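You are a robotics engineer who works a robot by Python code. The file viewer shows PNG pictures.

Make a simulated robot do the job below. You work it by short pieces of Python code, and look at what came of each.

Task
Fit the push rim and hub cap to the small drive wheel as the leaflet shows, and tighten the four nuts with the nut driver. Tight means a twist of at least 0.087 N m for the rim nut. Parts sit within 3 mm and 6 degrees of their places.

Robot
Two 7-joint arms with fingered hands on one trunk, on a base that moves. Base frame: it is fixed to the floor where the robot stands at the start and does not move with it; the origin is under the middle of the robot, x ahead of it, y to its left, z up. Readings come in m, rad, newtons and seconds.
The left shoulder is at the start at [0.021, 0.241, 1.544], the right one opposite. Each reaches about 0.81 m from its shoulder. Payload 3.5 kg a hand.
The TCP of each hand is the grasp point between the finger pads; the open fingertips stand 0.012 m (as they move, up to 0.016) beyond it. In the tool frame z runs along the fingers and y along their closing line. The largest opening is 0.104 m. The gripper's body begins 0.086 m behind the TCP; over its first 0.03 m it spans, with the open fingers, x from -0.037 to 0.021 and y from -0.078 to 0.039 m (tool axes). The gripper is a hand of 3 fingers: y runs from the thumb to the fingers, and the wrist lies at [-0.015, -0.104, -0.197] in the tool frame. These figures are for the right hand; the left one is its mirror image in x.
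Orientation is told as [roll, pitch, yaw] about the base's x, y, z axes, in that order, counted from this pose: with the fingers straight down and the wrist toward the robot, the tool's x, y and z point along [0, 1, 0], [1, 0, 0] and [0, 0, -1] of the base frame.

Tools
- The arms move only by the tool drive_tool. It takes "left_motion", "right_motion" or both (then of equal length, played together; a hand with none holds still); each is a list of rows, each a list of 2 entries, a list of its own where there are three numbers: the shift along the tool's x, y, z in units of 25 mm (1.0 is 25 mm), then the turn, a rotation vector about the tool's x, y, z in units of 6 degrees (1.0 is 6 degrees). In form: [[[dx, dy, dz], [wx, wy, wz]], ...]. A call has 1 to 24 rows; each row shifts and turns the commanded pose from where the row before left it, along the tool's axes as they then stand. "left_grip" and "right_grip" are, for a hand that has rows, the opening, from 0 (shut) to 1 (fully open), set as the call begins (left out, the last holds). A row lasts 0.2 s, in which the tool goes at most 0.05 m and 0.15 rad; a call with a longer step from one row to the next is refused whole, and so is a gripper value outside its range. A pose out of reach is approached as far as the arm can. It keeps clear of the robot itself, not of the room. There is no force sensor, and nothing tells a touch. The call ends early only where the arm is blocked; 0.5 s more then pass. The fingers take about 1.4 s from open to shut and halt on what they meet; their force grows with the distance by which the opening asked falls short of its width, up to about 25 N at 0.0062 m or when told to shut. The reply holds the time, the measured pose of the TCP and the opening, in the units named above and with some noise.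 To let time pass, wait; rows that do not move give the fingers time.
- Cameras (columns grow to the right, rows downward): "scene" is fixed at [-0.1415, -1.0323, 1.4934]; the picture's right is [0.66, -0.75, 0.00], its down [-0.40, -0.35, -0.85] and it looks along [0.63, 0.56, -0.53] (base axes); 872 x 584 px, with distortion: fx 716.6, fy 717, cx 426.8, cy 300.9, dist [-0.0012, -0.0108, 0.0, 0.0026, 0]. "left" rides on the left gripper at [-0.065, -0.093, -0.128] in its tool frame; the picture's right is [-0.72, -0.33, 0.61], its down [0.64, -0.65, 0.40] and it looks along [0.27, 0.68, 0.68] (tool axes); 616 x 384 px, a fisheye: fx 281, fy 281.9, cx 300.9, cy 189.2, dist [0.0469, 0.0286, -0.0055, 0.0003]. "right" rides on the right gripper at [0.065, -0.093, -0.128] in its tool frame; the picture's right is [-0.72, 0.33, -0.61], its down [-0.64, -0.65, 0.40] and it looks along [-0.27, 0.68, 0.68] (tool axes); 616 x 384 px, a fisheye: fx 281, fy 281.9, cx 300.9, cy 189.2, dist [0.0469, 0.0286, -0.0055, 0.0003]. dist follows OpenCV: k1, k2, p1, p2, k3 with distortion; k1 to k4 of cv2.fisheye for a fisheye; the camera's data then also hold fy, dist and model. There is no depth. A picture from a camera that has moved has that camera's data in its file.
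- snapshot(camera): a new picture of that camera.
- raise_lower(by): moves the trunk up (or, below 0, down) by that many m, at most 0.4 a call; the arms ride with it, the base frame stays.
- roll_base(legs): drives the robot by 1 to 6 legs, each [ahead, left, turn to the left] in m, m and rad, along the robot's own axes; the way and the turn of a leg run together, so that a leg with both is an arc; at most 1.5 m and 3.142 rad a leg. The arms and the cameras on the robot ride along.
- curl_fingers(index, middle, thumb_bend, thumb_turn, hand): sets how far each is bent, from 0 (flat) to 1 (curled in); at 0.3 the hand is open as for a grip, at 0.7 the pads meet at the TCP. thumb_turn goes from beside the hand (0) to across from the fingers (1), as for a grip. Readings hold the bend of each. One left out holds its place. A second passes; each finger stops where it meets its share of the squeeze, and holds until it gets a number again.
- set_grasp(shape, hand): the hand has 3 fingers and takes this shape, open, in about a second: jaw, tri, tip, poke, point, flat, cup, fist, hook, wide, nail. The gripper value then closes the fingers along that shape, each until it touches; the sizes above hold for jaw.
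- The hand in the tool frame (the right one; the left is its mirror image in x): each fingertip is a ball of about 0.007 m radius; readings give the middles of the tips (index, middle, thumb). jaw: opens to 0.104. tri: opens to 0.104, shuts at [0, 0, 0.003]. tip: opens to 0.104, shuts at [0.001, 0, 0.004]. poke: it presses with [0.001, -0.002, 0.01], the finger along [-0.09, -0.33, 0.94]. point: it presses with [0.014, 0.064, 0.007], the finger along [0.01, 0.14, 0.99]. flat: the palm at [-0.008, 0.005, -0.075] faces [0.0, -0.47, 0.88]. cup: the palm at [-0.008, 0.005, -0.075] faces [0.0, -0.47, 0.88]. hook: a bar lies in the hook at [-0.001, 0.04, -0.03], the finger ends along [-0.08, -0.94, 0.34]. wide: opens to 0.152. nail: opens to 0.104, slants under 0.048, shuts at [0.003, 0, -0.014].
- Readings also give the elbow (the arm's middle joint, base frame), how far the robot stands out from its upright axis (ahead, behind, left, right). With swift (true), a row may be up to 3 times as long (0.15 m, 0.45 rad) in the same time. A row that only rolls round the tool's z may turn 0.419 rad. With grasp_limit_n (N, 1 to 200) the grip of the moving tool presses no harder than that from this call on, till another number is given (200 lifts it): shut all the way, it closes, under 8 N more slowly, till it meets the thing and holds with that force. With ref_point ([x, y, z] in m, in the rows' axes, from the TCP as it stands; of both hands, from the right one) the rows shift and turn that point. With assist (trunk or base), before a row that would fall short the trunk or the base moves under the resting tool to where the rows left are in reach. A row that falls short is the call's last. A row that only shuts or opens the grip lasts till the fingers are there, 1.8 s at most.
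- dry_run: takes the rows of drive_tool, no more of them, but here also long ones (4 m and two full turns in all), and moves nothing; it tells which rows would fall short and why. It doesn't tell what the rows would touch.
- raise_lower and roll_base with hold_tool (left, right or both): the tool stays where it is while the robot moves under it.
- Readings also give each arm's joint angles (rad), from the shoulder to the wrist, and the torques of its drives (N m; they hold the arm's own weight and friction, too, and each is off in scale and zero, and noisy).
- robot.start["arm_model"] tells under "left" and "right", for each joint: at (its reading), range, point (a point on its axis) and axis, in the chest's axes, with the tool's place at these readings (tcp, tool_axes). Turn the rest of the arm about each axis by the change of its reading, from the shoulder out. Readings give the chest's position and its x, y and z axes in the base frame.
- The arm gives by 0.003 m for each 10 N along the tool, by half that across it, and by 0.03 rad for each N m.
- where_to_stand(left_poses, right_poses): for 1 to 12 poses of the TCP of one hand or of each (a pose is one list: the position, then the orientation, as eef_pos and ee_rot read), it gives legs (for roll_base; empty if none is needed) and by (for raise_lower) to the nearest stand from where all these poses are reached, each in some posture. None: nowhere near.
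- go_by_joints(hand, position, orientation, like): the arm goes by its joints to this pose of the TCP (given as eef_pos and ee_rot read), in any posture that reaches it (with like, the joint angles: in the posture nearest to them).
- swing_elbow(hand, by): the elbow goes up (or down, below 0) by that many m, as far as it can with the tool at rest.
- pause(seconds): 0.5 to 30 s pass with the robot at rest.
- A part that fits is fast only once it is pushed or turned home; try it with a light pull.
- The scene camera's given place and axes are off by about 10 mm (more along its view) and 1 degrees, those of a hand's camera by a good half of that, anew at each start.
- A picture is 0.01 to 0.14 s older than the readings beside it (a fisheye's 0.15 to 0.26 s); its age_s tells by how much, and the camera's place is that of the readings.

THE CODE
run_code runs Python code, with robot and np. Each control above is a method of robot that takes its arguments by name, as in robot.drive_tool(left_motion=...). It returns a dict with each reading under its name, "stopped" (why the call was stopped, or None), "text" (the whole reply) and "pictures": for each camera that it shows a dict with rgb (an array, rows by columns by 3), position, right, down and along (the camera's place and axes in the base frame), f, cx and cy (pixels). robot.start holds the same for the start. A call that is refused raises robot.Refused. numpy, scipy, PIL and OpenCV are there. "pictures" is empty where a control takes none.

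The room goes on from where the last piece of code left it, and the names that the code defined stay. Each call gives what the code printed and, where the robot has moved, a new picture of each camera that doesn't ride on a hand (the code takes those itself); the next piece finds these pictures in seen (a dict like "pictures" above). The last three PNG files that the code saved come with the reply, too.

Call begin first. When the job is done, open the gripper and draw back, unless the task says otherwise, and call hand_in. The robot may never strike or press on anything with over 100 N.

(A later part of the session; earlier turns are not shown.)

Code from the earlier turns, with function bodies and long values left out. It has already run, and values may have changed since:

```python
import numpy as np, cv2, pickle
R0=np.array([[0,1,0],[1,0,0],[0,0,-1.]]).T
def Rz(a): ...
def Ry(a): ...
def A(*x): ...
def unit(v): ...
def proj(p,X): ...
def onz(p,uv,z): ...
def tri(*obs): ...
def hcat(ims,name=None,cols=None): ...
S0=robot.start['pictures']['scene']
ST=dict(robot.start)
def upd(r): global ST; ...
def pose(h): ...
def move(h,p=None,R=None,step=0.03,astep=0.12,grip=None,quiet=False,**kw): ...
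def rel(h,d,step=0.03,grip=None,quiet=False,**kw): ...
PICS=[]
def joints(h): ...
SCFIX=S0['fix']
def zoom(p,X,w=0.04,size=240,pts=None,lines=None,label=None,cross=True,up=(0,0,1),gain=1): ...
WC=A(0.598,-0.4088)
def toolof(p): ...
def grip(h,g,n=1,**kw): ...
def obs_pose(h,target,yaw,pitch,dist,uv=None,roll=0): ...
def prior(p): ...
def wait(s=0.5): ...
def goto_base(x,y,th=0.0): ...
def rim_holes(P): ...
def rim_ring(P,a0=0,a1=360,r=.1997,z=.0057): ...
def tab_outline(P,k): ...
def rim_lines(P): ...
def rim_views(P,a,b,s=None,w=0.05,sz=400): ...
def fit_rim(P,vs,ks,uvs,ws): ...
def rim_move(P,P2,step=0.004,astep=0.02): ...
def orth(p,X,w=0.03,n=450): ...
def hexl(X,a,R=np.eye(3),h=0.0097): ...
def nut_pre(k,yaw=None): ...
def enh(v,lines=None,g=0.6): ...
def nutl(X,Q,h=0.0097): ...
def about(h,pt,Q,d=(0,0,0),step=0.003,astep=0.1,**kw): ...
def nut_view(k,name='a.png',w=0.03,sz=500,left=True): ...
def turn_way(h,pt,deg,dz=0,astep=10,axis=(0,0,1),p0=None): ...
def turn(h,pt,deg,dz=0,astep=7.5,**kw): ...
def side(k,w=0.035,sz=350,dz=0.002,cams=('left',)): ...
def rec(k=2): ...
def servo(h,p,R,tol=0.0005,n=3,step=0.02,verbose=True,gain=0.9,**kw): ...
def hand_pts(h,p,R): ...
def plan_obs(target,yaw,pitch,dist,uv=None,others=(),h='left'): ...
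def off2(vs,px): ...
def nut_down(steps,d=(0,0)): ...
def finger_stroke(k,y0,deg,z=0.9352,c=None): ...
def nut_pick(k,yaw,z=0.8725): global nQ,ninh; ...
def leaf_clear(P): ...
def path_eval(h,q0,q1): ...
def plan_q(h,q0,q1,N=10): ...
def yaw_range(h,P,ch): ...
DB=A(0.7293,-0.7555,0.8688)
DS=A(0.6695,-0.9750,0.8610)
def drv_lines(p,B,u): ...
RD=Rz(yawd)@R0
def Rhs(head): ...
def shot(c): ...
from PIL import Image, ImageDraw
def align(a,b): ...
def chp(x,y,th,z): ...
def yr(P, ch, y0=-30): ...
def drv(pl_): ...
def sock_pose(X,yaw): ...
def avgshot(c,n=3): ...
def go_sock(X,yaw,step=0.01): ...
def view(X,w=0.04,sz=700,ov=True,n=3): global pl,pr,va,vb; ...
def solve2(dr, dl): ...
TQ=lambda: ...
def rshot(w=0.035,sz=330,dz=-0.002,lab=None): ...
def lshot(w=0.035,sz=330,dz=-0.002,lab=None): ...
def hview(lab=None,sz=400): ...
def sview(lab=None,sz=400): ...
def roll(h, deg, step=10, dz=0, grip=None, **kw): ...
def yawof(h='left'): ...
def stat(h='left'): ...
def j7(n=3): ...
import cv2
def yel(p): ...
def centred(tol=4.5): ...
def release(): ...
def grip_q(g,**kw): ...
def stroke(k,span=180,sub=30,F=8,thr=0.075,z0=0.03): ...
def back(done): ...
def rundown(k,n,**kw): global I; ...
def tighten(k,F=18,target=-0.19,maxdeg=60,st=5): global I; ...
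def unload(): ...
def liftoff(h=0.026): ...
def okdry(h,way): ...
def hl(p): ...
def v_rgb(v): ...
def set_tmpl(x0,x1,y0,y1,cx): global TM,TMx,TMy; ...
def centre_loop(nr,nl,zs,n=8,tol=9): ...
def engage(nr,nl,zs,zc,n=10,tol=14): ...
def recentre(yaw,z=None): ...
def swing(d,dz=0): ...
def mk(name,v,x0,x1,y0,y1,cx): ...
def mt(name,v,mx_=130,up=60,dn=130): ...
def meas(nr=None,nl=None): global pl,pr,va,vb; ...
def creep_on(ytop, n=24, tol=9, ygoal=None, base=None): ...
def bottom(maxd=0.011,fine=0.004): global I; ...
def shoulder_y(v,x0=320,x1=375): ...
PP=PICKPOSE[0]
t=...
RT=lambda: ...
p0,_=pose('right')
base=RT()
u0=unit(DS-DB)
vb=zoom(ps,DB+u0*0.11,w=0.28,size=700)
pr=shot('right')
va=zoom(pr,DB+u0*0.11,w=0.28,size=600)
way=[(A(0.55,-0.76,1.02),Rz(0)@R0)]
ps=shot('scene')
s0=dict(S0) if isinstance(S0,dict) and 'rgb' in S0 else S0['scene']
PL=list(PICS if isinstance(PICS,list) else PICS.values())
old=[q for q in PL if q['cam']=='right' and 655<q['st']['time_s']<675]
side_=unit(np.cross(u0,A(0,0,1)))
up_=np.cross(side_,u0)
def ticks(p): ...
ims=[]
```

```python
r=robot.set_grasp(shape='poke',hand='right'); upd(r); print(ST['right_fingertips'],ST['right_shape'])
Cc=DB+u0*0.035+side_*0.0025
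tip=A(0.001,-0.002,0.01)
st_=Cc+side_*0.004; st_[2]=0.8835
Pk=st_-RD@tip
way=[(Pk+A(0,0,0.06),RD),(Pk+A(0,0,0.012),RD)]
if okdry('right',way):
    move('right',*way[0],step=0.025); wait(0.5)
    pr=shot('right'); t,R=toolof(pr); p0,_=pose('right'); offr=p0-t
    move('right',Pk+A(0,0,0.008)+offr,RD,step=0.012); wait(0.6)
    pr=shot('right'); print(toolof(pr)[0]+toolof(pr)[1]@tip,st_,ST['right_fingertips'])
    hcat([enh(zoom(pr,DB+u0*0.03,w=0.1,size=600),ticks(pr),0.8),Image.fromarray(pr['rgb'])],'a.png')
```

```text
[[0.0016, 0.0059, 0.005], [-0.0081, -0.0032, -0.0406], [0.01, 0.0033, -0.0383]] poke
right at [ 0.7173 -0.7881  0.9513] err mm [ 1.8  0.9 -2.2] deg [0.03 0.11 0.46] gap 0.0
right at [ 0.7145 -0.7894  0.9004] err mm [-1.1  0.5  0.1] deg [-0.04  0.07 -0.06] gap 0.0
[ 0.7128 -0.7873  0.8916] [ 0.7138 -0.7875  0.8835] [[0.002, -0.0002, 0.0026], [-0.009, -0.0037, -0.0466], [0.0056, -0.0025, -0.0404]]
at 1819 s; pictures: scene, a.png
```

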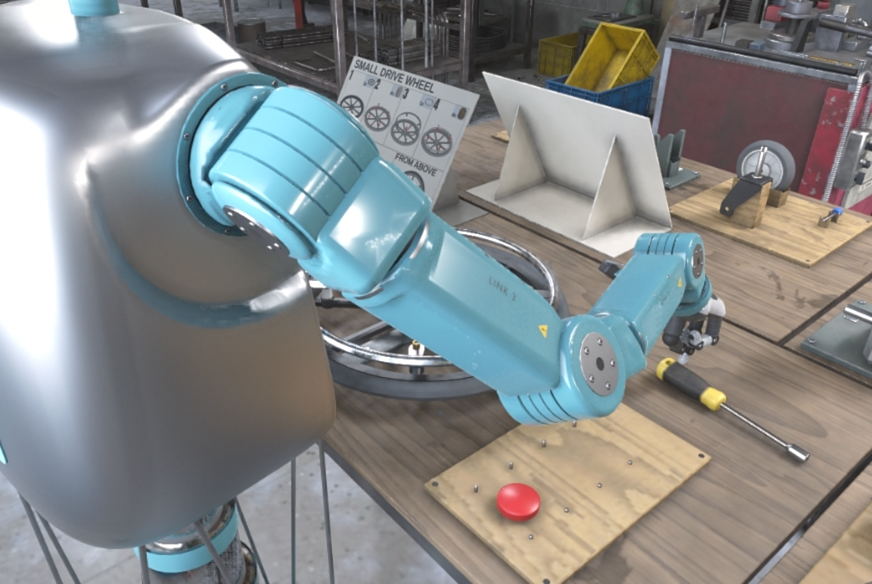

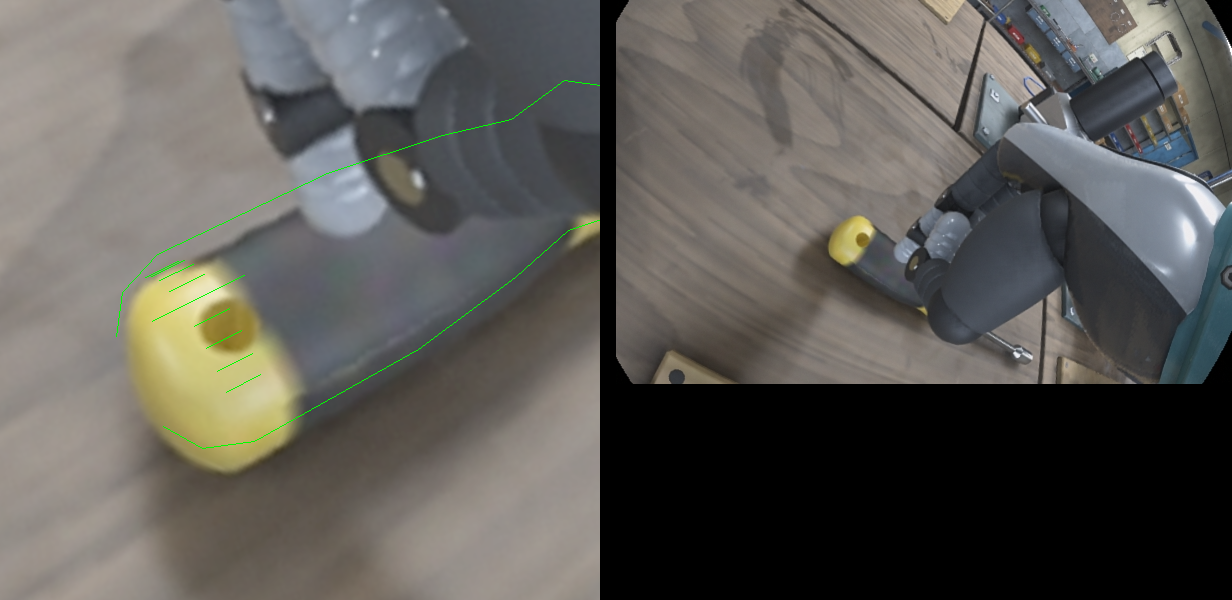

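```python
rel('right',side_*0.002+A(0,0,-0.004),step=0.002,quiet=True); wait(0.5); base=RT()
def tview(lab):
    q=shot('right'); im=enh(zoom(q,DB+u0*0.02,w=0.08,size=360),ticks(q),0.8); ImageDraw.Draw(im).text((4,4),str(lab),fill=(255,0,0)); return im
hit=False
for i in range(10):
    rel('right',A(0,0,-0.001),step=0.001,quiet=True); wait(0.5); dt=RT()-base; z=pose('right')[0][2]; print(round(z,4),np.round(dt,2))
    if dt[0]+dt[3]<-1.0: hit=True; break
I=[tview('touch')]
if hit:
    for i in range(3):
        rel('right',-side_*0.005,step=0.0015,quiet=True); wait(0.5); dt=RT()-base; print(np.round(pose('right')[0],4),np.round(dt,2)); I.append(tview(i))
hcat(I,'a.png',len(I))
```

```text
0.8957 [-0.3  -0.16  0.05  0.08  0.02 -0.01  0.  ]
0.8948 [-0.1  -0.56  0.07  0.12  0.    0.   -0.02]
0.8924 [-0.28 -0.37  0.15  0.12  0.01  0.01 -0.01]
0.8928 [-0.1  -0.52  0.05  0.19  0.02  0.01  0.  ]
0.8929 [-0.05 -0.13  0.04  0.1  -0.01  0.01  0.  ]
0.8906 [-0.12 -0.4   0.01  0.06  0.04  0.01 -0.02]
0.8911 [-1.8  -0.41 -0.45 -0.69  0.22 -0.11 -0.02]
[ 0.7197 -0.7899  0.8918] [-2.6  -0.62 -0.76 -1.49  0.04 -0.42 -0.1 ]
[ 0.7219 -0.7916  0.8901] [ 0.68 -1.1  -0.14  0.14  0.05 -0.01 -0.01]
[ 0.7258 -0.7923  0.8902] [ 0.26 -0.58 -0.13  0.22  0.06  0.02  0.01]
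at 1832 s; pictures: scene, a.png
```

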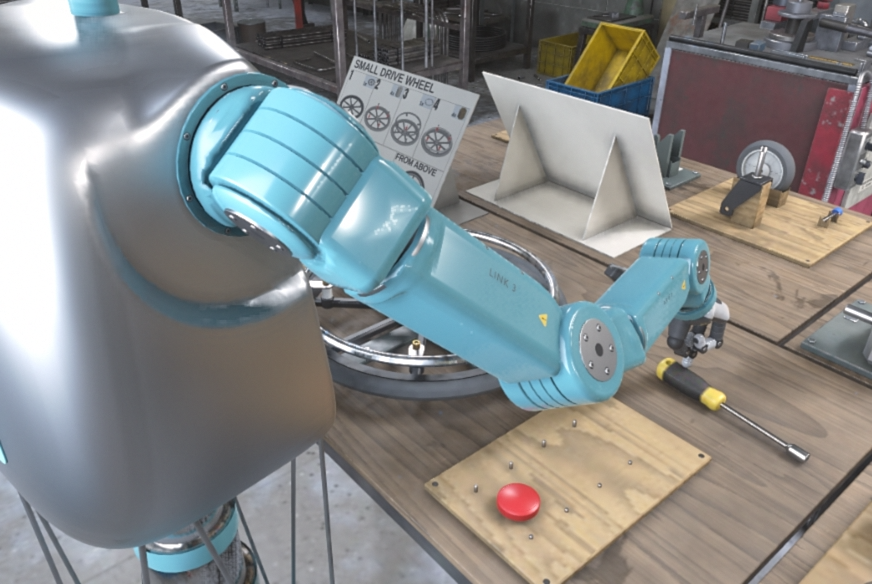

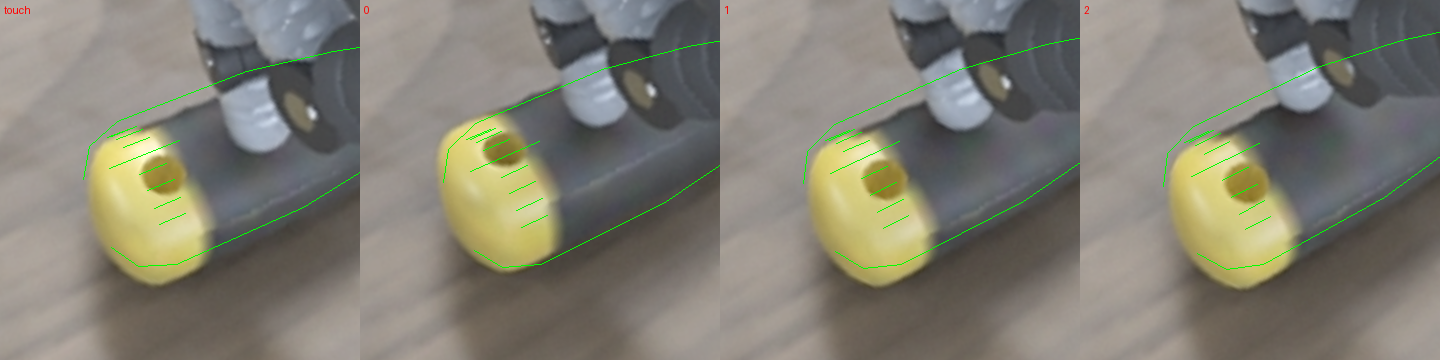

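```python
rel('right',A(0,0,0.03),step=0.01,quiet=True); wait(0.6)
pr=shot('right'); ps=shot('scene')
q388=[q for q in old if q['id']==388][0]; q390=[q for q in old if q['id']==390][0]
VV=[zoom(q,DB+u0*0.015,w=0.06,size=600,cross=False) for q in (q388,q390,s0,pr,ps)]
hcat([enh(v,None,0.8) for v in VV],'a.png',3)
```

```text
at 1834 s; pictures: scene, a.png
```

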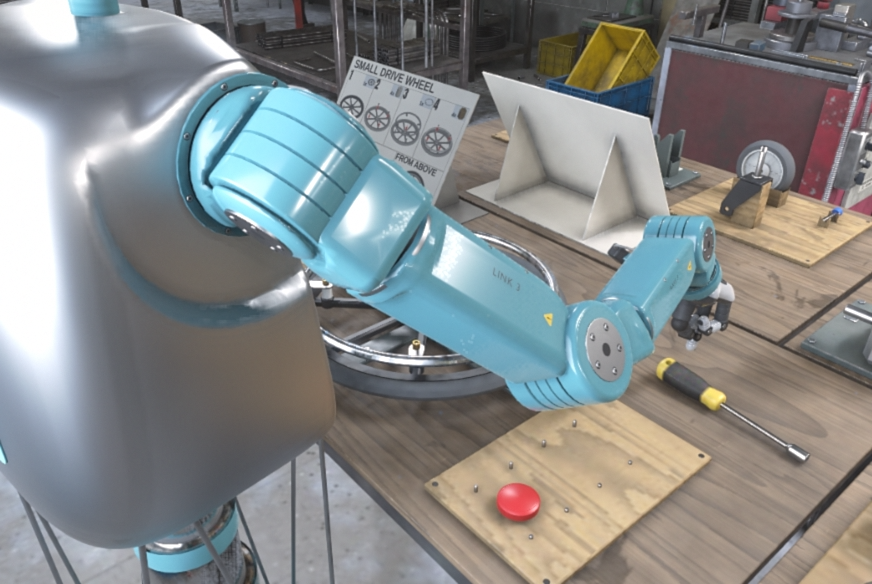

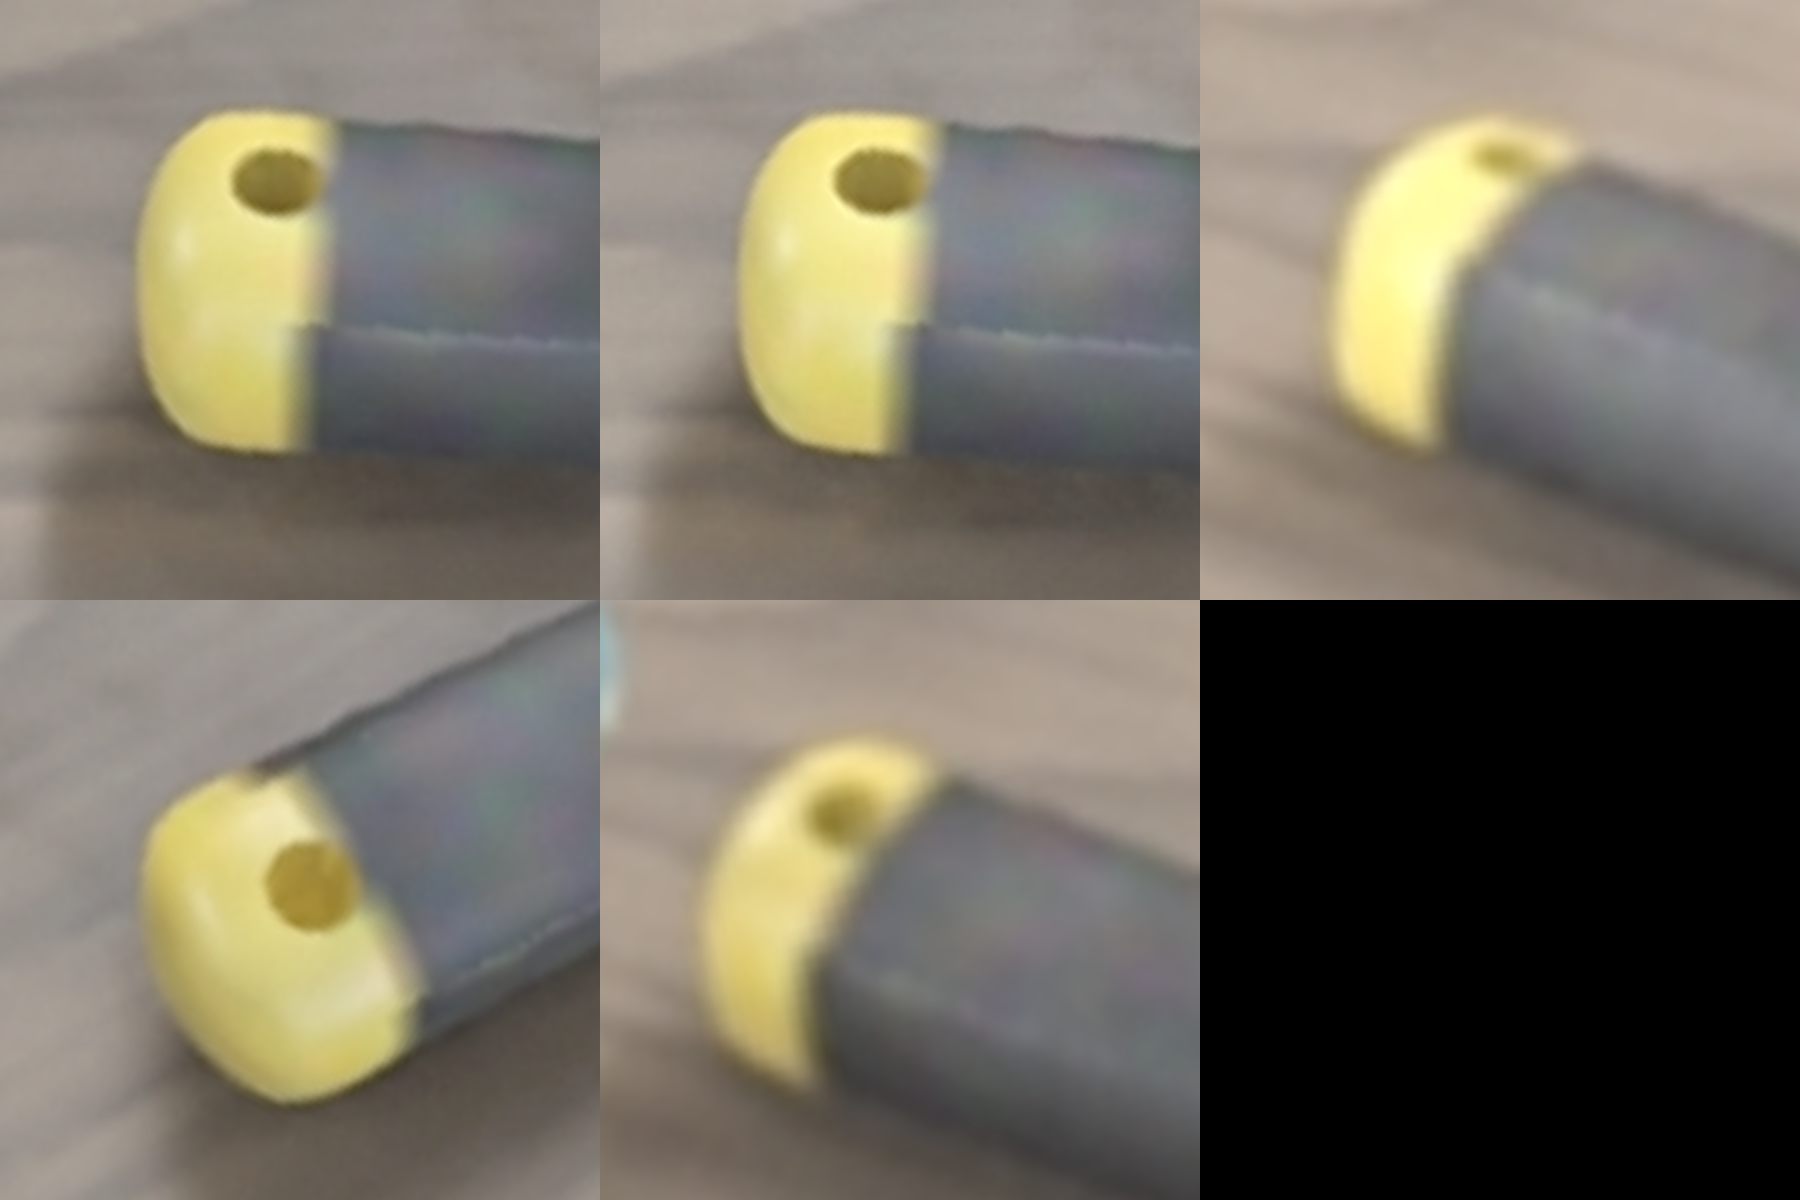

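```python
rel('right',A(0,0,0.06),step=0.02,quiet=True)
r=robot.set_grasp(shape='tri',hand='right'); upd(r); grip('right',0.2,grasp_limit_n=10)
ps=shot('scene')
def redblob(p):
    im=p['rgb'].astype(float); m=((im[...,0]>1.6*im[...,1])&(im[...,0]>1.6*im[...,2])&(im[...,0]>90)).astype(np.uint8)
    n,lab,st,ce=cv2.connectedComponentsWithStats(m); return [(np.round(ce[i],1),st[i,4]) for i in range(1,n) if st[i,4]>300]
print(redblob(ps)); CAP=onz(ps,(518.5,502),0.870); print(CAP)
CAP=np.array(CAP).ravel()
for yw,pt,d in ((-40,-45,0.17),(-60,-45,0.17),(-80,-45,0.17),(-20,-45,0.15),(-110,-45,0.17)):
    plan_obs(CAP,yw,pt,d,(100,195),h='right')
HUB=A(WC[0],WC[1],0.925)
for yw,pt,d in ((-48,-42,0.17),(-20,-42,0.17),(-70,-42,0.17),(-48,-20,0.17)):
    plan_obs(HUB,yw,pt,d,(505,195),h='left')
```

```text
right gap 0.0201 tips [[0.008, 0.0172, 0.0042], [-0.0088, 0.016, 0.0046], [-0.0002, -0.016, 0.0028]] bend [0.62, 0.63, 0.62, 1.0]
[(array([824.1, 145.5]), np.int32(982)), (array([517.8, 502. ]), np.int32(1285))]
[ 0.3684 -0.7451  0.87  ]
P [ 0.301  -0.8242  0.9148] cam [ 0.2293 -0.6819  0.9446] az -24.0 el 26.0 ik 0.0 [-1.01  0.32 -0.11  2.1  -1.72 -1.    2.16] leaf 0.778 minz 0.901 other []
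P [ 0.2781 -0.7964  0.9148] cam [ 0.2593 -0.6382  0.9446] az -44.0 el 26.0 ik 0.0 [-0.77  0.42 -0.51  2.09 -1.51 -1.66  1.96] leaf 0.725 minz 0.901 other []
P [ 0.266  -0.7624  0.9148] cam [ 0.3025 -0.6073  0.9446] az -64.0 el 26.0 ik 0.0 [-0.59  0.19 -0.56  2.01 -1.53 -1.94  1.85] leaf 0.669 minz 0.901 other []
P [ 0.35   -0.8438  0.9061] cam [ 0.234  -0.7347  0.9358] az -4.0 el 26.0 ik 0.0 [-0.69 -0.3   0.69  1.99 -0.95  0.48  1.12] leaf 0.806 minz 0.893 other []
P [ 0.2711 -0.7089  0.9148] cam [ 0.3802 -0.5928  0.9446] az -94.0 el 26.0 ik 0.0177 [-0.42 -0.35 -0.23  1.81 -1.75 -1.96  1.83] leaf 0.598 minz 0.901 other []
P [ 0.687  -0.3495  0.9749] cam [ 0.5356 -0.2747  1.0088] az -65.0 el 30.0 ik 0.0002 [ 1.06  0.69 -1.6   1.42  1.15  0.25  0.02] leaf 0.234 minz 0.962 other []
P [ 0.6488 -0.3147  0.9749] cam [ 0.48   -0.3196  1.0088] az -37.0 el 30.0 ik 0.0002 [ 0.16  0.38 -0.5   1.83 -0.18 -0.4   0.58] leaf 0.243 minz 0.962 other []
P [ 0.7027 -0.3872  0.9749] cam [ 0.5904 -0.2611  1.0088] az -87.0 el 30.0 ik 0.0001 [ 0.81  0.28 -0.68  0.84  2.09 -0.92 -1.63] leaf 0.233 minz 0.962 other []
P [ 0.6988 -0.3626  0.9654] cam [ 0.5635 -0.3056  1.0557] az -72.0 el 50.0 ik 0.0 [ 0.81  0.46 -0.91  1.37  1.08 -0.63 -0.31] leaf 0.233 minz 0.957 other []
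at 1838 s; pictures: scene
```

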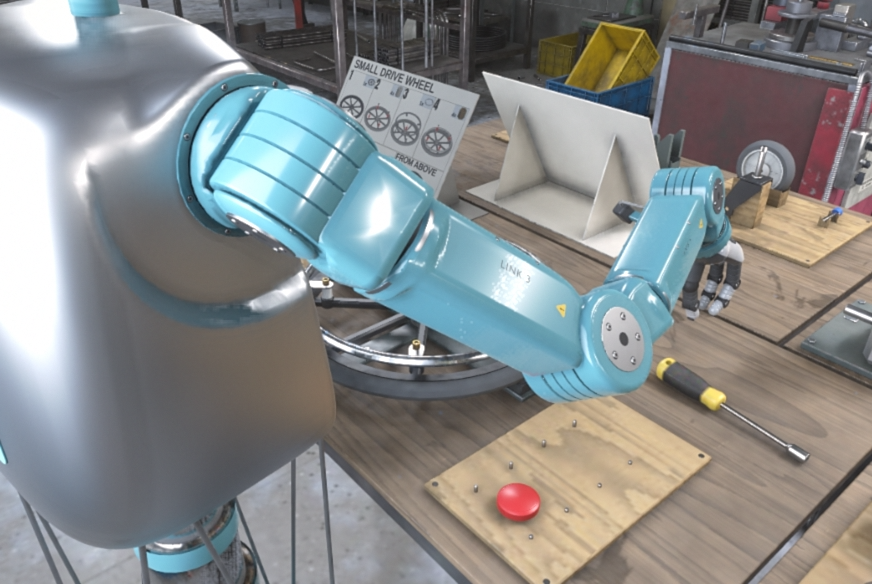

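```python
CV=[];HV=[]
o=obs_pose('right',CAP,65,-50,0.16,(100,195)); print(o[0])
way=[(A(0.55,-0.80,1.0),Rz(25)@Ry(-20)@R0),(o[0]+A(0,0,0.03),o[1]),(o[0]+A(0,0,0.005),o[1])]
if okdry('right',way):
    for P_,R_ in way: move('right',P_,R_,step=0.025)
    wait(0.7); CV.append(avgshot('right')); joints('right')
for yw,pt in ((-48,-15),(-48,-44)):
    o=obs_pose('left',HUB,yw,pt,0.17,(505,195))
    way=[(o[0]+A(0,0,0.04),o[1]),(o[0]+A(0,0,0.008),o[1])]
    if okdry('left',way):
        for P_,R_ in way: move('left',P_,R_,step=0.025)
        wait(0.7); HV.append(avgshot('left'))
joints('left')
VC=[zoom(p,CAP,w=0.08,size=600,cross=False) for p in CV]; VH=[zoom(p,HUB,w=0.08,size=600,cross=False) for p in HV]
hcat([enh(v,None,0.85) for v in VC+VH],'a.png',3)
```

```text
[ 0.4621 -0.7841  0.911 ]
right at [ 0.5507 -0.8008  1.0023] err mm [ 0.7 -0.8  2.3] deg [ 0.26 -0.32 -0.32] gap 0.0213
right at [ 0.4609 -0.785   0.9382] err mm [-1.2 -0.9 -2.8] deg [0.26 0.37 0.04] gap 0.0213
right at [ 0.4631 -0.7845  0.9176] err mm [ 1.  -0.4  1.6] deg [-0.03  0.02  0.09] gap 0.0213
right q [-0.023, 0.675, 0.152, 1.079, 2.25, -1.566, -1.93] tq [4.42, 13.68, 3.01, 4.59, 1.3, -0.34, 0.09] elbow [0.1646, -0.8617, 1.0829] chest [0.1392, -0.4265, 1.318] base [0.12, -0.4262, -0.009]
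left at [ 0.701  -0.3659  1.0029] err mm [-0.1 -0.8  0.5] deg [ 0.09 -0.37 -0.1 ] gap 0.0154
left at [ 0.7011 -0.365   0.9704] err mm [0.  0.1 0. ] deg [-0.03  0.19 -0.06] gap 0.0154
left at [ 0.6862 -0.3486  1.0142] err mm [ 0.3 -0.4 -1.2] deg [-0.27  0.04  0.02] gap 0.0154
left at [ 0.6847 -0.3462  0.9831] err mm [-1.2  2.  -0.3] deg [-0.08 -0.35 -0.27] gap 0.0154
left q [0.487, 0.464, -0.606, 1.435, 1.772, -0.4, -1.196] tq [10.46, 2.24, 4.0, 4.07, 0.38, 0.28, 0.06] elbow [0.3003, -0.0679, 1.0733] chest [0.1392, -0.4265, 1.318] base [0.12, -0.4262, -0.009]
at 1850 s; pictures: scene, a.png
```

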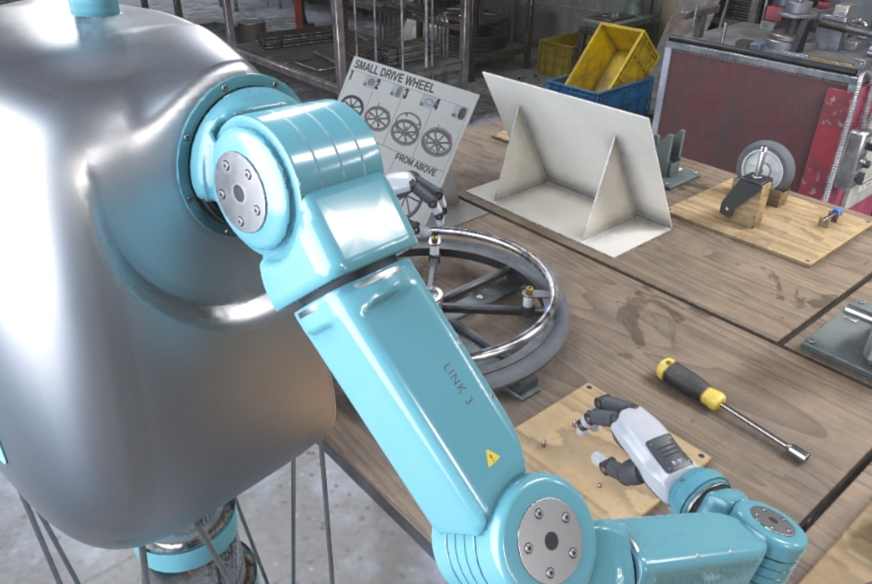

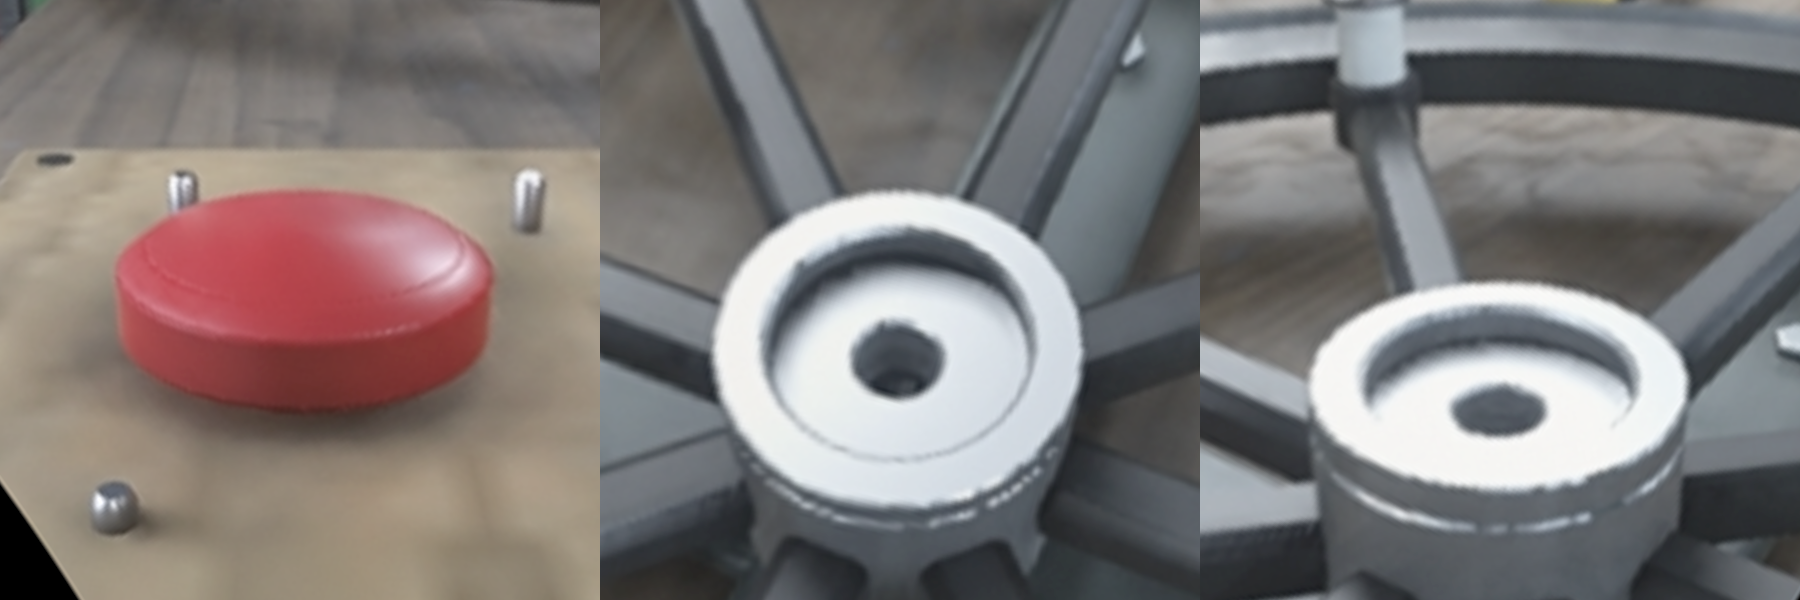

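```python
from scipy.optimize import least_squares
ang=np.linspace(0,2*np.pi,361)
def cir(c,r): return np.c_[c[0]+r*np.cos(ang),c[1]+r*np.sin(ang),np.full(361,c[2])]
def ext(v,c,r):
    q=proj(v,cir(c,r)); return np.array([q[:,0].min(),q[:,0].max(),q[:,1].min(),q[:,1].max()])
def fitc(obs,x0,fixz=None):
    def f(x):
        c=x[:3].copy()
        if fixz is not None: c[2]=fixz
        o=np.concatenate([ext(v,c,x[3])-np.array(e,float) for v,e in obs]); return np.nan_to_num(o)
    s=least_squares(f,x0,x_scale=0.001,diff_step=1e-5); return s.x,np.round(s.fun,1)
nan=np.nan
hx,e=fitc([(VH[0],(113,483,190,507)),(VH[1],(108,488,282,490))],np.r_[HUB,0.024]); print('hub top',hx,e)
rx,e=fitc([(VH[0],(160,441,224,463)),(VH[1],(158,443,303,nan))],np.r_[HUB,0.018],fixz=hx[2]); print('recess',rx,e)
fx_,e=fitc([(VH[0],(252,345,320,400)),(VH[1],(250,347,385,436))],np.r_[HUB,0.006]); print('hole',fx_,e)
# second view of the cap from above
RC=Rz(10)@R0
way=[(A(0.46,-0.78,0.96),Rz(50)@Ry(-30)@R0),(A(CAP[0]+0.005,CAP[1],0.93),RC)]
if okdry('right',way):
    for P_,R_ in way: move('right',P_,R_,step=0.02,grip=0.85)
    wait(0.7); CV.append(avgshot('right')); joints('right')
VC=[zoom(p,CAP,w=0.08,size=600,cross=False) for p in CV+[s0]]
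hcat([enh(v,None,0.85) for v in VC],'a.png',3)
```

```text
hub top [ 0.599  -0.411   0.9119  0.0264] [-2.2 -0.8  1.4 -0.2  1.3  1.7  0.2 -0.8]
recess [ 0.5986 -0.4111  0.934   0.0199] [-1.1 -1.9  1.  -0.2  0.7  2.3 -0.3  0. ]
hole [ 0.5989 -0.4109  0.9058  0.0068] [-1.3 -1.4  0.7  0.3  2.   0.7 -1.9  1.2]
right at [ 0.4598 -0.7795  0.9593] err mm [-0.2  0.5 -0.7] deg [-0.29  0.24 -0.1 ] gap 0.0888
right at [ 0.3743 -0.7443  0.9305] err mm [0.9 0.8 0.5] deg [ 0.19 -0.43  0.03] gap 0.0887
right q [-0.735, 0.602, 0.272, 2.456, 0.534, -1.005, 0.138] tq [-2.07, 6.77, 2.44, 5.91, 0.11, 0.54, 0.01] elbow [-0.0017, -0.8458, 1.1252] chest [0.1391, -0.4264, 1.3184] base [0.12, -0.4262, -0.009]
at 1854 s; pictures: scene, a.png
```

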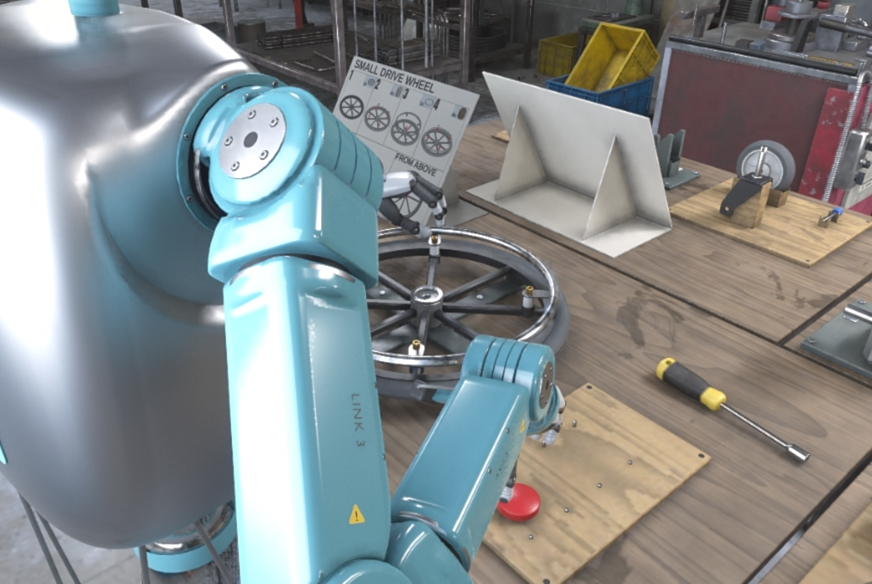

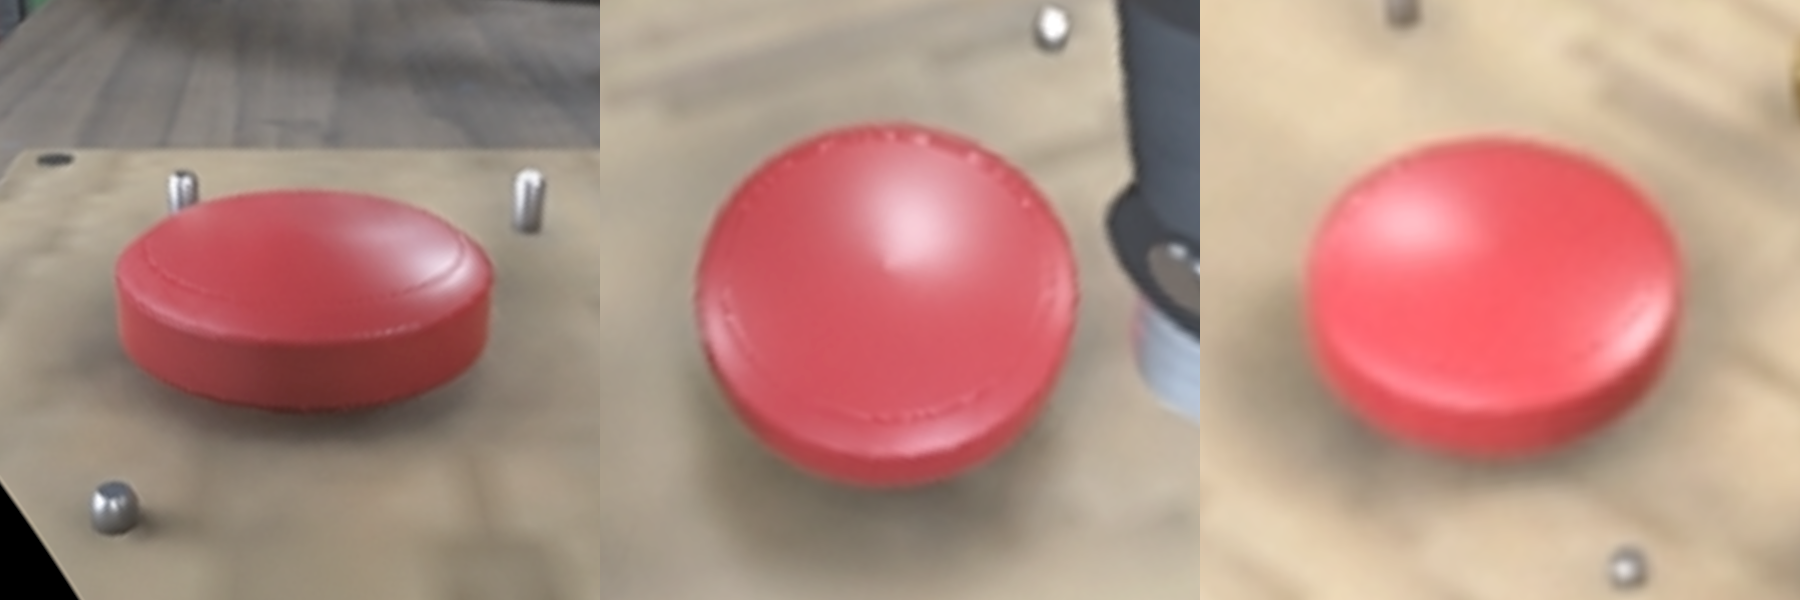

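```python
cx_,e=fitc([(VC[0],(116,494,nan,341)),(VC[1],(96,478,122,458))],np.r_[CAP,0.025]); print('upper rim',cx_,e)
cx2,e=fitc([(VC[0],(116,494,nan,341)),(VC[1],(96,478,122,458)),(VC[2],(107,484,nan,413))],np.r_[CAP,0.025]); print('upper rim 3',cx2,e)
for v,y in ((VC[0],408),(VC[1],487),(VC[2],459)):
    zs=np.linspace(0.855,0.88,251); er=[abs(ext(v,A(cx_[0],cx_[1],z),cx_[3])[3]-y) for z in zs]; print('lower rim z',zs[np.argmin(er)])
print(tri((VC[0],(305,225)),(VC[1],(289,263))))
print(ST['right_fingertips'], pose('right')[0], toolof(CV[1])[0])
```

```text
upper rim [ 0.3693 -0.7437  0.8751  0.0249] [-0.8  0.1  0.   0.2 -0.4 -0.1  0.5 -1. ]
upper rim 3 [ 0.3693 -0.7439  0.8748  0.025 ] [-1.7  0.8  0.   3.5  0.4  1.7  0.9  0.3 -0.2 -1.   0.  -5.9]
lower rim z 0.8664
lower rim z 0.8651
lower rim z 0.8644
(array([ 0.3691, -0.7439,  0.88  ]), array([1.5, 1.5]))
[[0.0087, 0.0511, 0.0039], [-0.0089, 0.0509, 0.0037], [0.0002, -0.0523, 0.0028]] [ 0.3742 -0.7442  0.9305] [ 0.3744 -0.7439  0.9301]
at 1854 s; pictures: none, as the robot has not moved
```

```python
CAP=A(0.3693,-0.7437,0.8706)
ps=shot('scene')
for uv in ((476,490),(511,467),(531,538),(567,511)):
    X=np.array(onz(s0,uv,0.863)).ravel(); d=X[:2]-CAP[:2]; print(np.round(X,3),np.round(np.linalg.norm(d),3),np.round(np.degrees(np.arctan2(d[1],d[0]))))
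tg=A(CAP[0],CAP[1],0.8752)+RC[:,1]*0.0006
move('right',tg+A(0,0,0.022),RC,step=0.012,grip=0.64); wait(0.5)
pr=shot('right'); t,R=toolof(pr); print(t-tg)
rel('right',tg-t,step=0.005); wait(0.6)
pr=shot('right'); t,R=toolof(pr); print(t-tg,np.degrees(R[:2,2]),ST['right_fingertips'],RT())
capl=lambda c:[cir(c+A(0,0,0.0044),0.025),cir(c-A(0,0,0.0044),0.025)]
hcat([enh(zoom(pr,CAP,w=0.11,size=600,cross=False),capl(CAP),0.85)],'a.png')
```

```text
[ 0.357 -0.693  0.863] 0.053 104.0
[ 0.415 -0.703  0.863] 0.061 42.0
[ 0.34  -0.782  0.863] 0.048 -128.0
[ 0.399 -0.792  0.863] 0.057 -59.0
right at [ 0.3683 -0.7444  0.8959] err mm [-1.6 -0.8 -1.3] deg [-0.1  -0.08 -0.26] gap 0.0702
[-0.001  -0.0002  0.0213]
right at [ 0.3702 -0.7439  0.875 ] moved mm [  1.8   0.4 -21.2] gap 0.0669
[-0.      0.0004  0.0004] [ 0.1337 -0.1532] [[0.0081, 0.041, 0.0035], [-0.0094, 0.0389, 0.0046], [0.0, -0.0408, 0.0025]] [-2.17  5.87  2.45  6.38  0.1   0.5   0.04]
at 1858 s; pictures: scene, a.png
```

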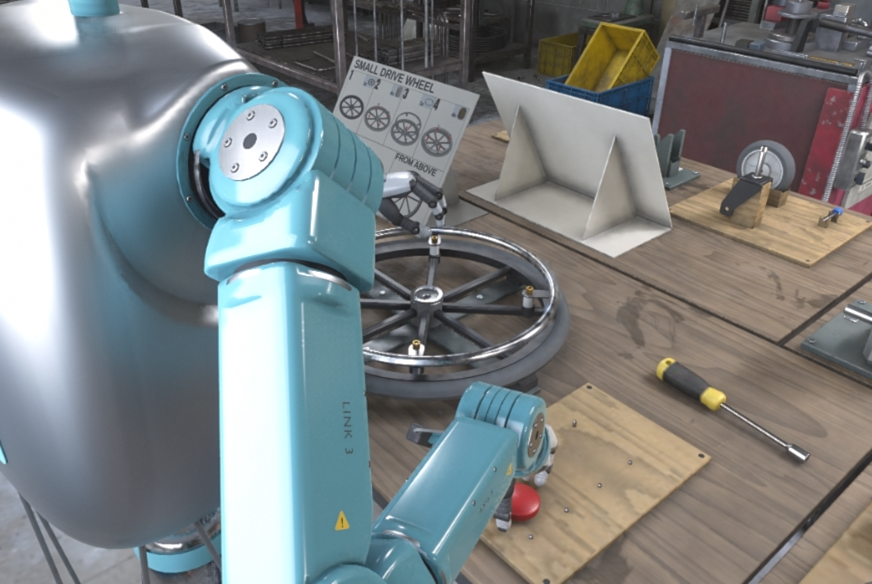

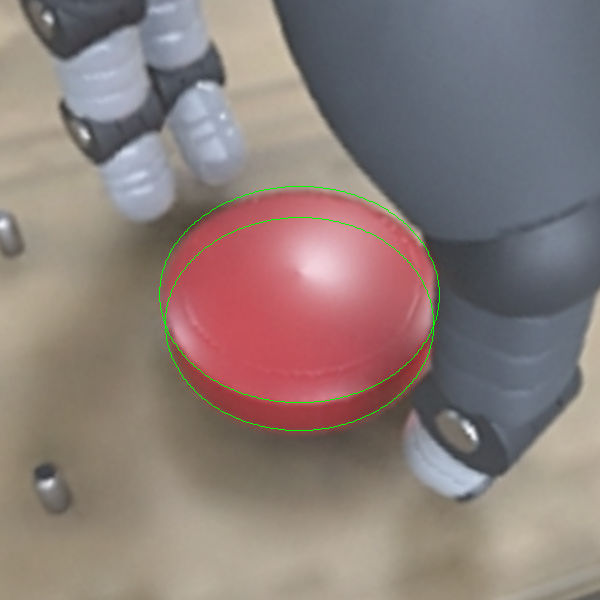

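```python
rel('right',A(0,0,-0.0011),step=0.001); grip('right',0.0,grasp_limit_n=9); wait(0.6)
pr=shot('right'); t,R=toolof(pr); cap_t=R.T@(CAP-t); print(cap_t,ST['right_finger_gap'])
im0=enh(zoom(pr,CAP,w=0.09,size=550,cross=False),capl(CAP),0.85)
rel('right',A(0,0,0.008),step=0.003); rel('right',A(0,0,0.02),step=0.006); wait(0.6)
pr=shot('right'); t,R=toolof(pr); c=t+R@cap_t; ps=shot('scene'); print(ST['right_finger_gap'],ST['right_fingertips'])
hcat([im0,enh(zoom(pr,c,w=0.09,size=550,cross=False),capl(c),0.85),enh(zoom(ps,c,w=0.09,size=550,cross=False),capl(c),0.85)],'a.png')
```

```text
right at [ 0.3686 -0.7444  0.874 ] moved mm [-1.6 -0.5 -1.4] gap 0.0669
right gap 0.0436 tips [[0.0088, 0.0278, 0.0042], [-0.0091, 0.0283, 0.0041], [-0.0005, -0.0293, 0.0035]] bend [0.54, 0.54, 0.52, 1.0]
[-0.0002 -0.0006  0.0043] 0.0431
right at [ 0.37   -0.7444  0.8818] moved mm [1.3 0.  7.8] gap 0.0431
right at [ 0.3695 -0.7448  0.9018] moved mm [-0.5 -0.4 20. ] gap 0.0431
0.0431 [[0.0088, 0.0278, 0.0042], [-0.0086, 0.0269, 0.005], [0.0006, -0.0313, 0.0031]]
at 1863 s; pictures: scene, a.png
```

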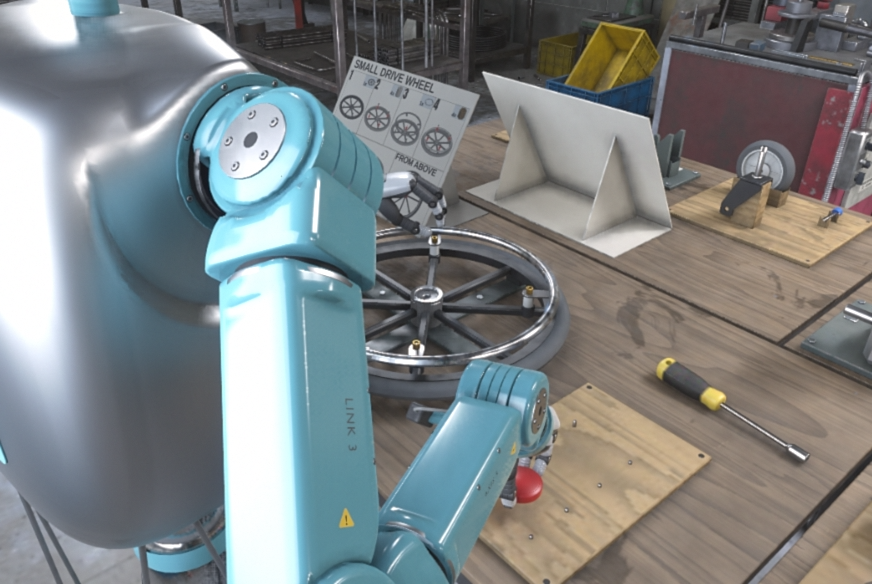

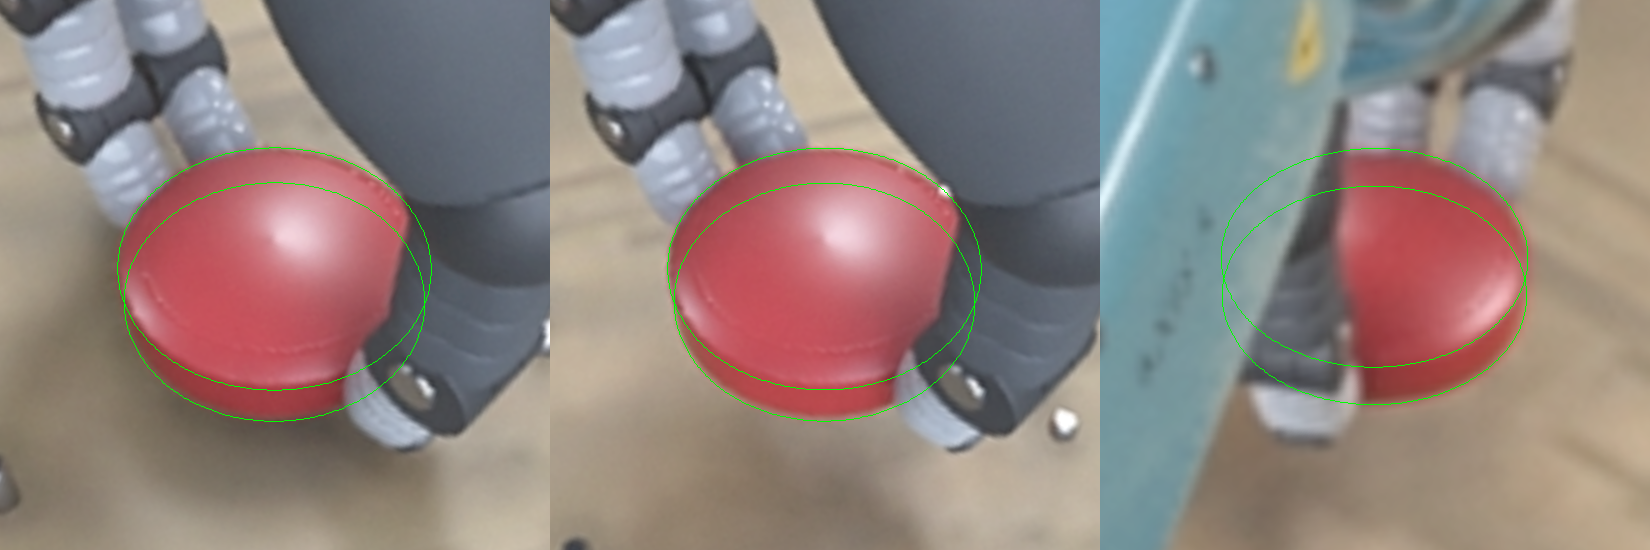

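```python
HUB=A(0.5988,-0.4105,0.912)
RC2=Rz(20)@R0
o=obs_pose('left',HUB+A(0,0,0.005),-52,-50,0.235,(505,195)); print(o[0])
hl_=np.array(hand_pts('left',o[0],o[1])); hr_=np.array(hand_pts('right',HUB+A(0,0,0.01),RC2))
print('clear',np.linalg.norm(hl_[:,None]-hr_[None],axis=2).min(),'minz',hl_[:,2].min())
if okdry('left',[(o[0],o[1])]): move('left',o[0],o[1],step=0.02)
joints('left')
way=[(A(0.40,-0.74,0.99),RC),(A(0.55,-0.55,1.0),RC2),(A(HUB[0],HUB[1],0.985),RC2),(A(HUB[0],HUB[1],0.96),RC2)]
if okdry('right',way):
    for P_,R_ in way: move('right',P_,R_,step=0.02)
    joints('right'); wait(0.7)
    pr=avgshot('right'); pl=avgshot('left'); t,R=toolof(pr); c=t+R@cap_t; print(c,np.degrees(R[:2,2]),ST['right_finger_gap'])
    hubl=[cir(HUB,0.0264),cir(HUB,0.0199)]
    X=(c+HUB)/2
    va=zoom(pr,X,w=0.11,size=800,cross=False); vb=zoom(pl,X,w=0.11,size=800,cross=False)
    hcat([enh(va,capl(c)+hubl,0.85),enh(vb,capl(c)+hubl,0.85)],'a.png')
```

```text
[ 0.6648 -0.2961  0.9927]
clear 0.097671362538918 minz 0.9786824867945783
left at [ 0.6666 -0.297   0.9942] err mm [ 1.8 -0.9  1.5] deg [0.16 0.13 0.61] gap 0.0154
left q [0.365, 0.483, -0.379, 1.426, 2.032, -0.63, -1.499] tq [9.79, 2.86, 3.45, 4.17, 0.51, 0.12, 0.1] elbow [0.2706, -0.0599, 1.0665] chest [0.1388, -0.428, 1.3188] base [0.12, -0.4262, -0.009]
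right hand would fall short: row 1, 2 (row 1: joint 4 at its end (1 is at the shoulder); short by 0.033 m and 0.0 rad; another posture of the arm reaches the last pose; with assist the robot looks for a place from which the rows are in reach)
right fingertips at the last pose, as now bent (base frame): [[0.622, -0.392, 0.957], [0.627, -0.409, 0.957], [0.57, -0.421, 0.958]]
at 1864 s; pictures: scene
```

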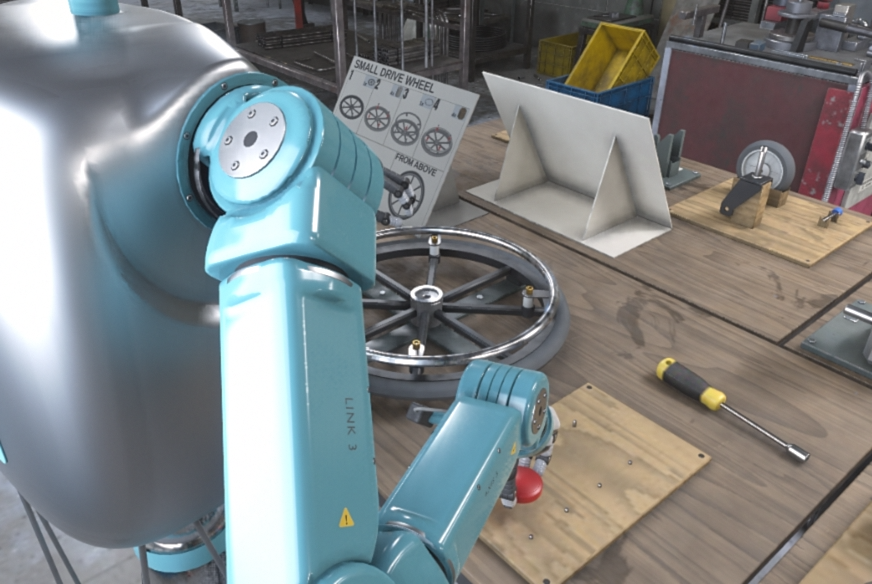

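```python
way=[(A(0.45,-0.76,0.92),RC),(A(0.54,-0.75,0.99),RC),(A(0.58,-0.55,0.995),RC2),(A(HUB[0],HUB[1],0.985),RC2),(A(HUB[0],HUB[1],0.96),RC2)]
if okdry('right',way):
    for P_,R_ in way: move('right',P_,R_,step=0.02)
    joints('right'); wait(0.7)
    pr=avgshot('right'); pl=avgshot('left'); t,R=toolof(pr); c=t+R@cap_t; print(c,np.degrees(R[:2,2]),ST['right_finger_gap'])
    hubl=[cir(HUB,0.0264),cir(HUB,0.0199)]
    X=(c+HUB)/2
    va=zoom(pr,X,w=0.11,size=800,cross=False); vb=zoom(pl,X,w=0.11,size=800,cross=False)
    hcat([enh(va,capl(c)+hubl,0.85),enh(vb,capl(c)+hubl,0.85)],'a.png')
```

```text
right at [ 0.4483 -0.7588  0.9211] err mm [-1.7  1.2  1.1] deg [-0.09  0.16  0.26] gap 0.0431
right at [ 0.5437 -0.7505  0.9897] err mm [ 3.7 -0.5 -0.3] deg [ 0.25 -0.07 -0.32] gap 0.0432
right at [ 0.5769 -0.55    0.9957] err mm [-3.1  0.   0.7] deg [-0.13  0.01  0.34] gap 0.0432
right at [ 0.5987 -0.4113  0.9848] err mm [-0.1 -0.8 -0.2] deg [-0.13  0.01 -0.  ] gap 0.0422
right at [ 0.5994 -0.4122  0.9583] err mm [ 0.6 -1.7 -1.7] deg [-0.13  0.01 -0.  ] gap 0.0422
right q [0.661, 0.091, -0.892, 1.641, 0.185, -1.4, 0.592] tq [12.25, -3.15, 2.67, 6.44, -0.38, 0.51, 0.08] elbow [0.344, -0.6767, 1.0808] chest [0.1389, -0.4277, 1.3183] base [0.12, -0.4262, -0.009]
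[ 0.5986 -0.4116  0.9539] [ 0.0441 -0.0785] 0.0422
at 1874 s; pictures: scene, a.png
```

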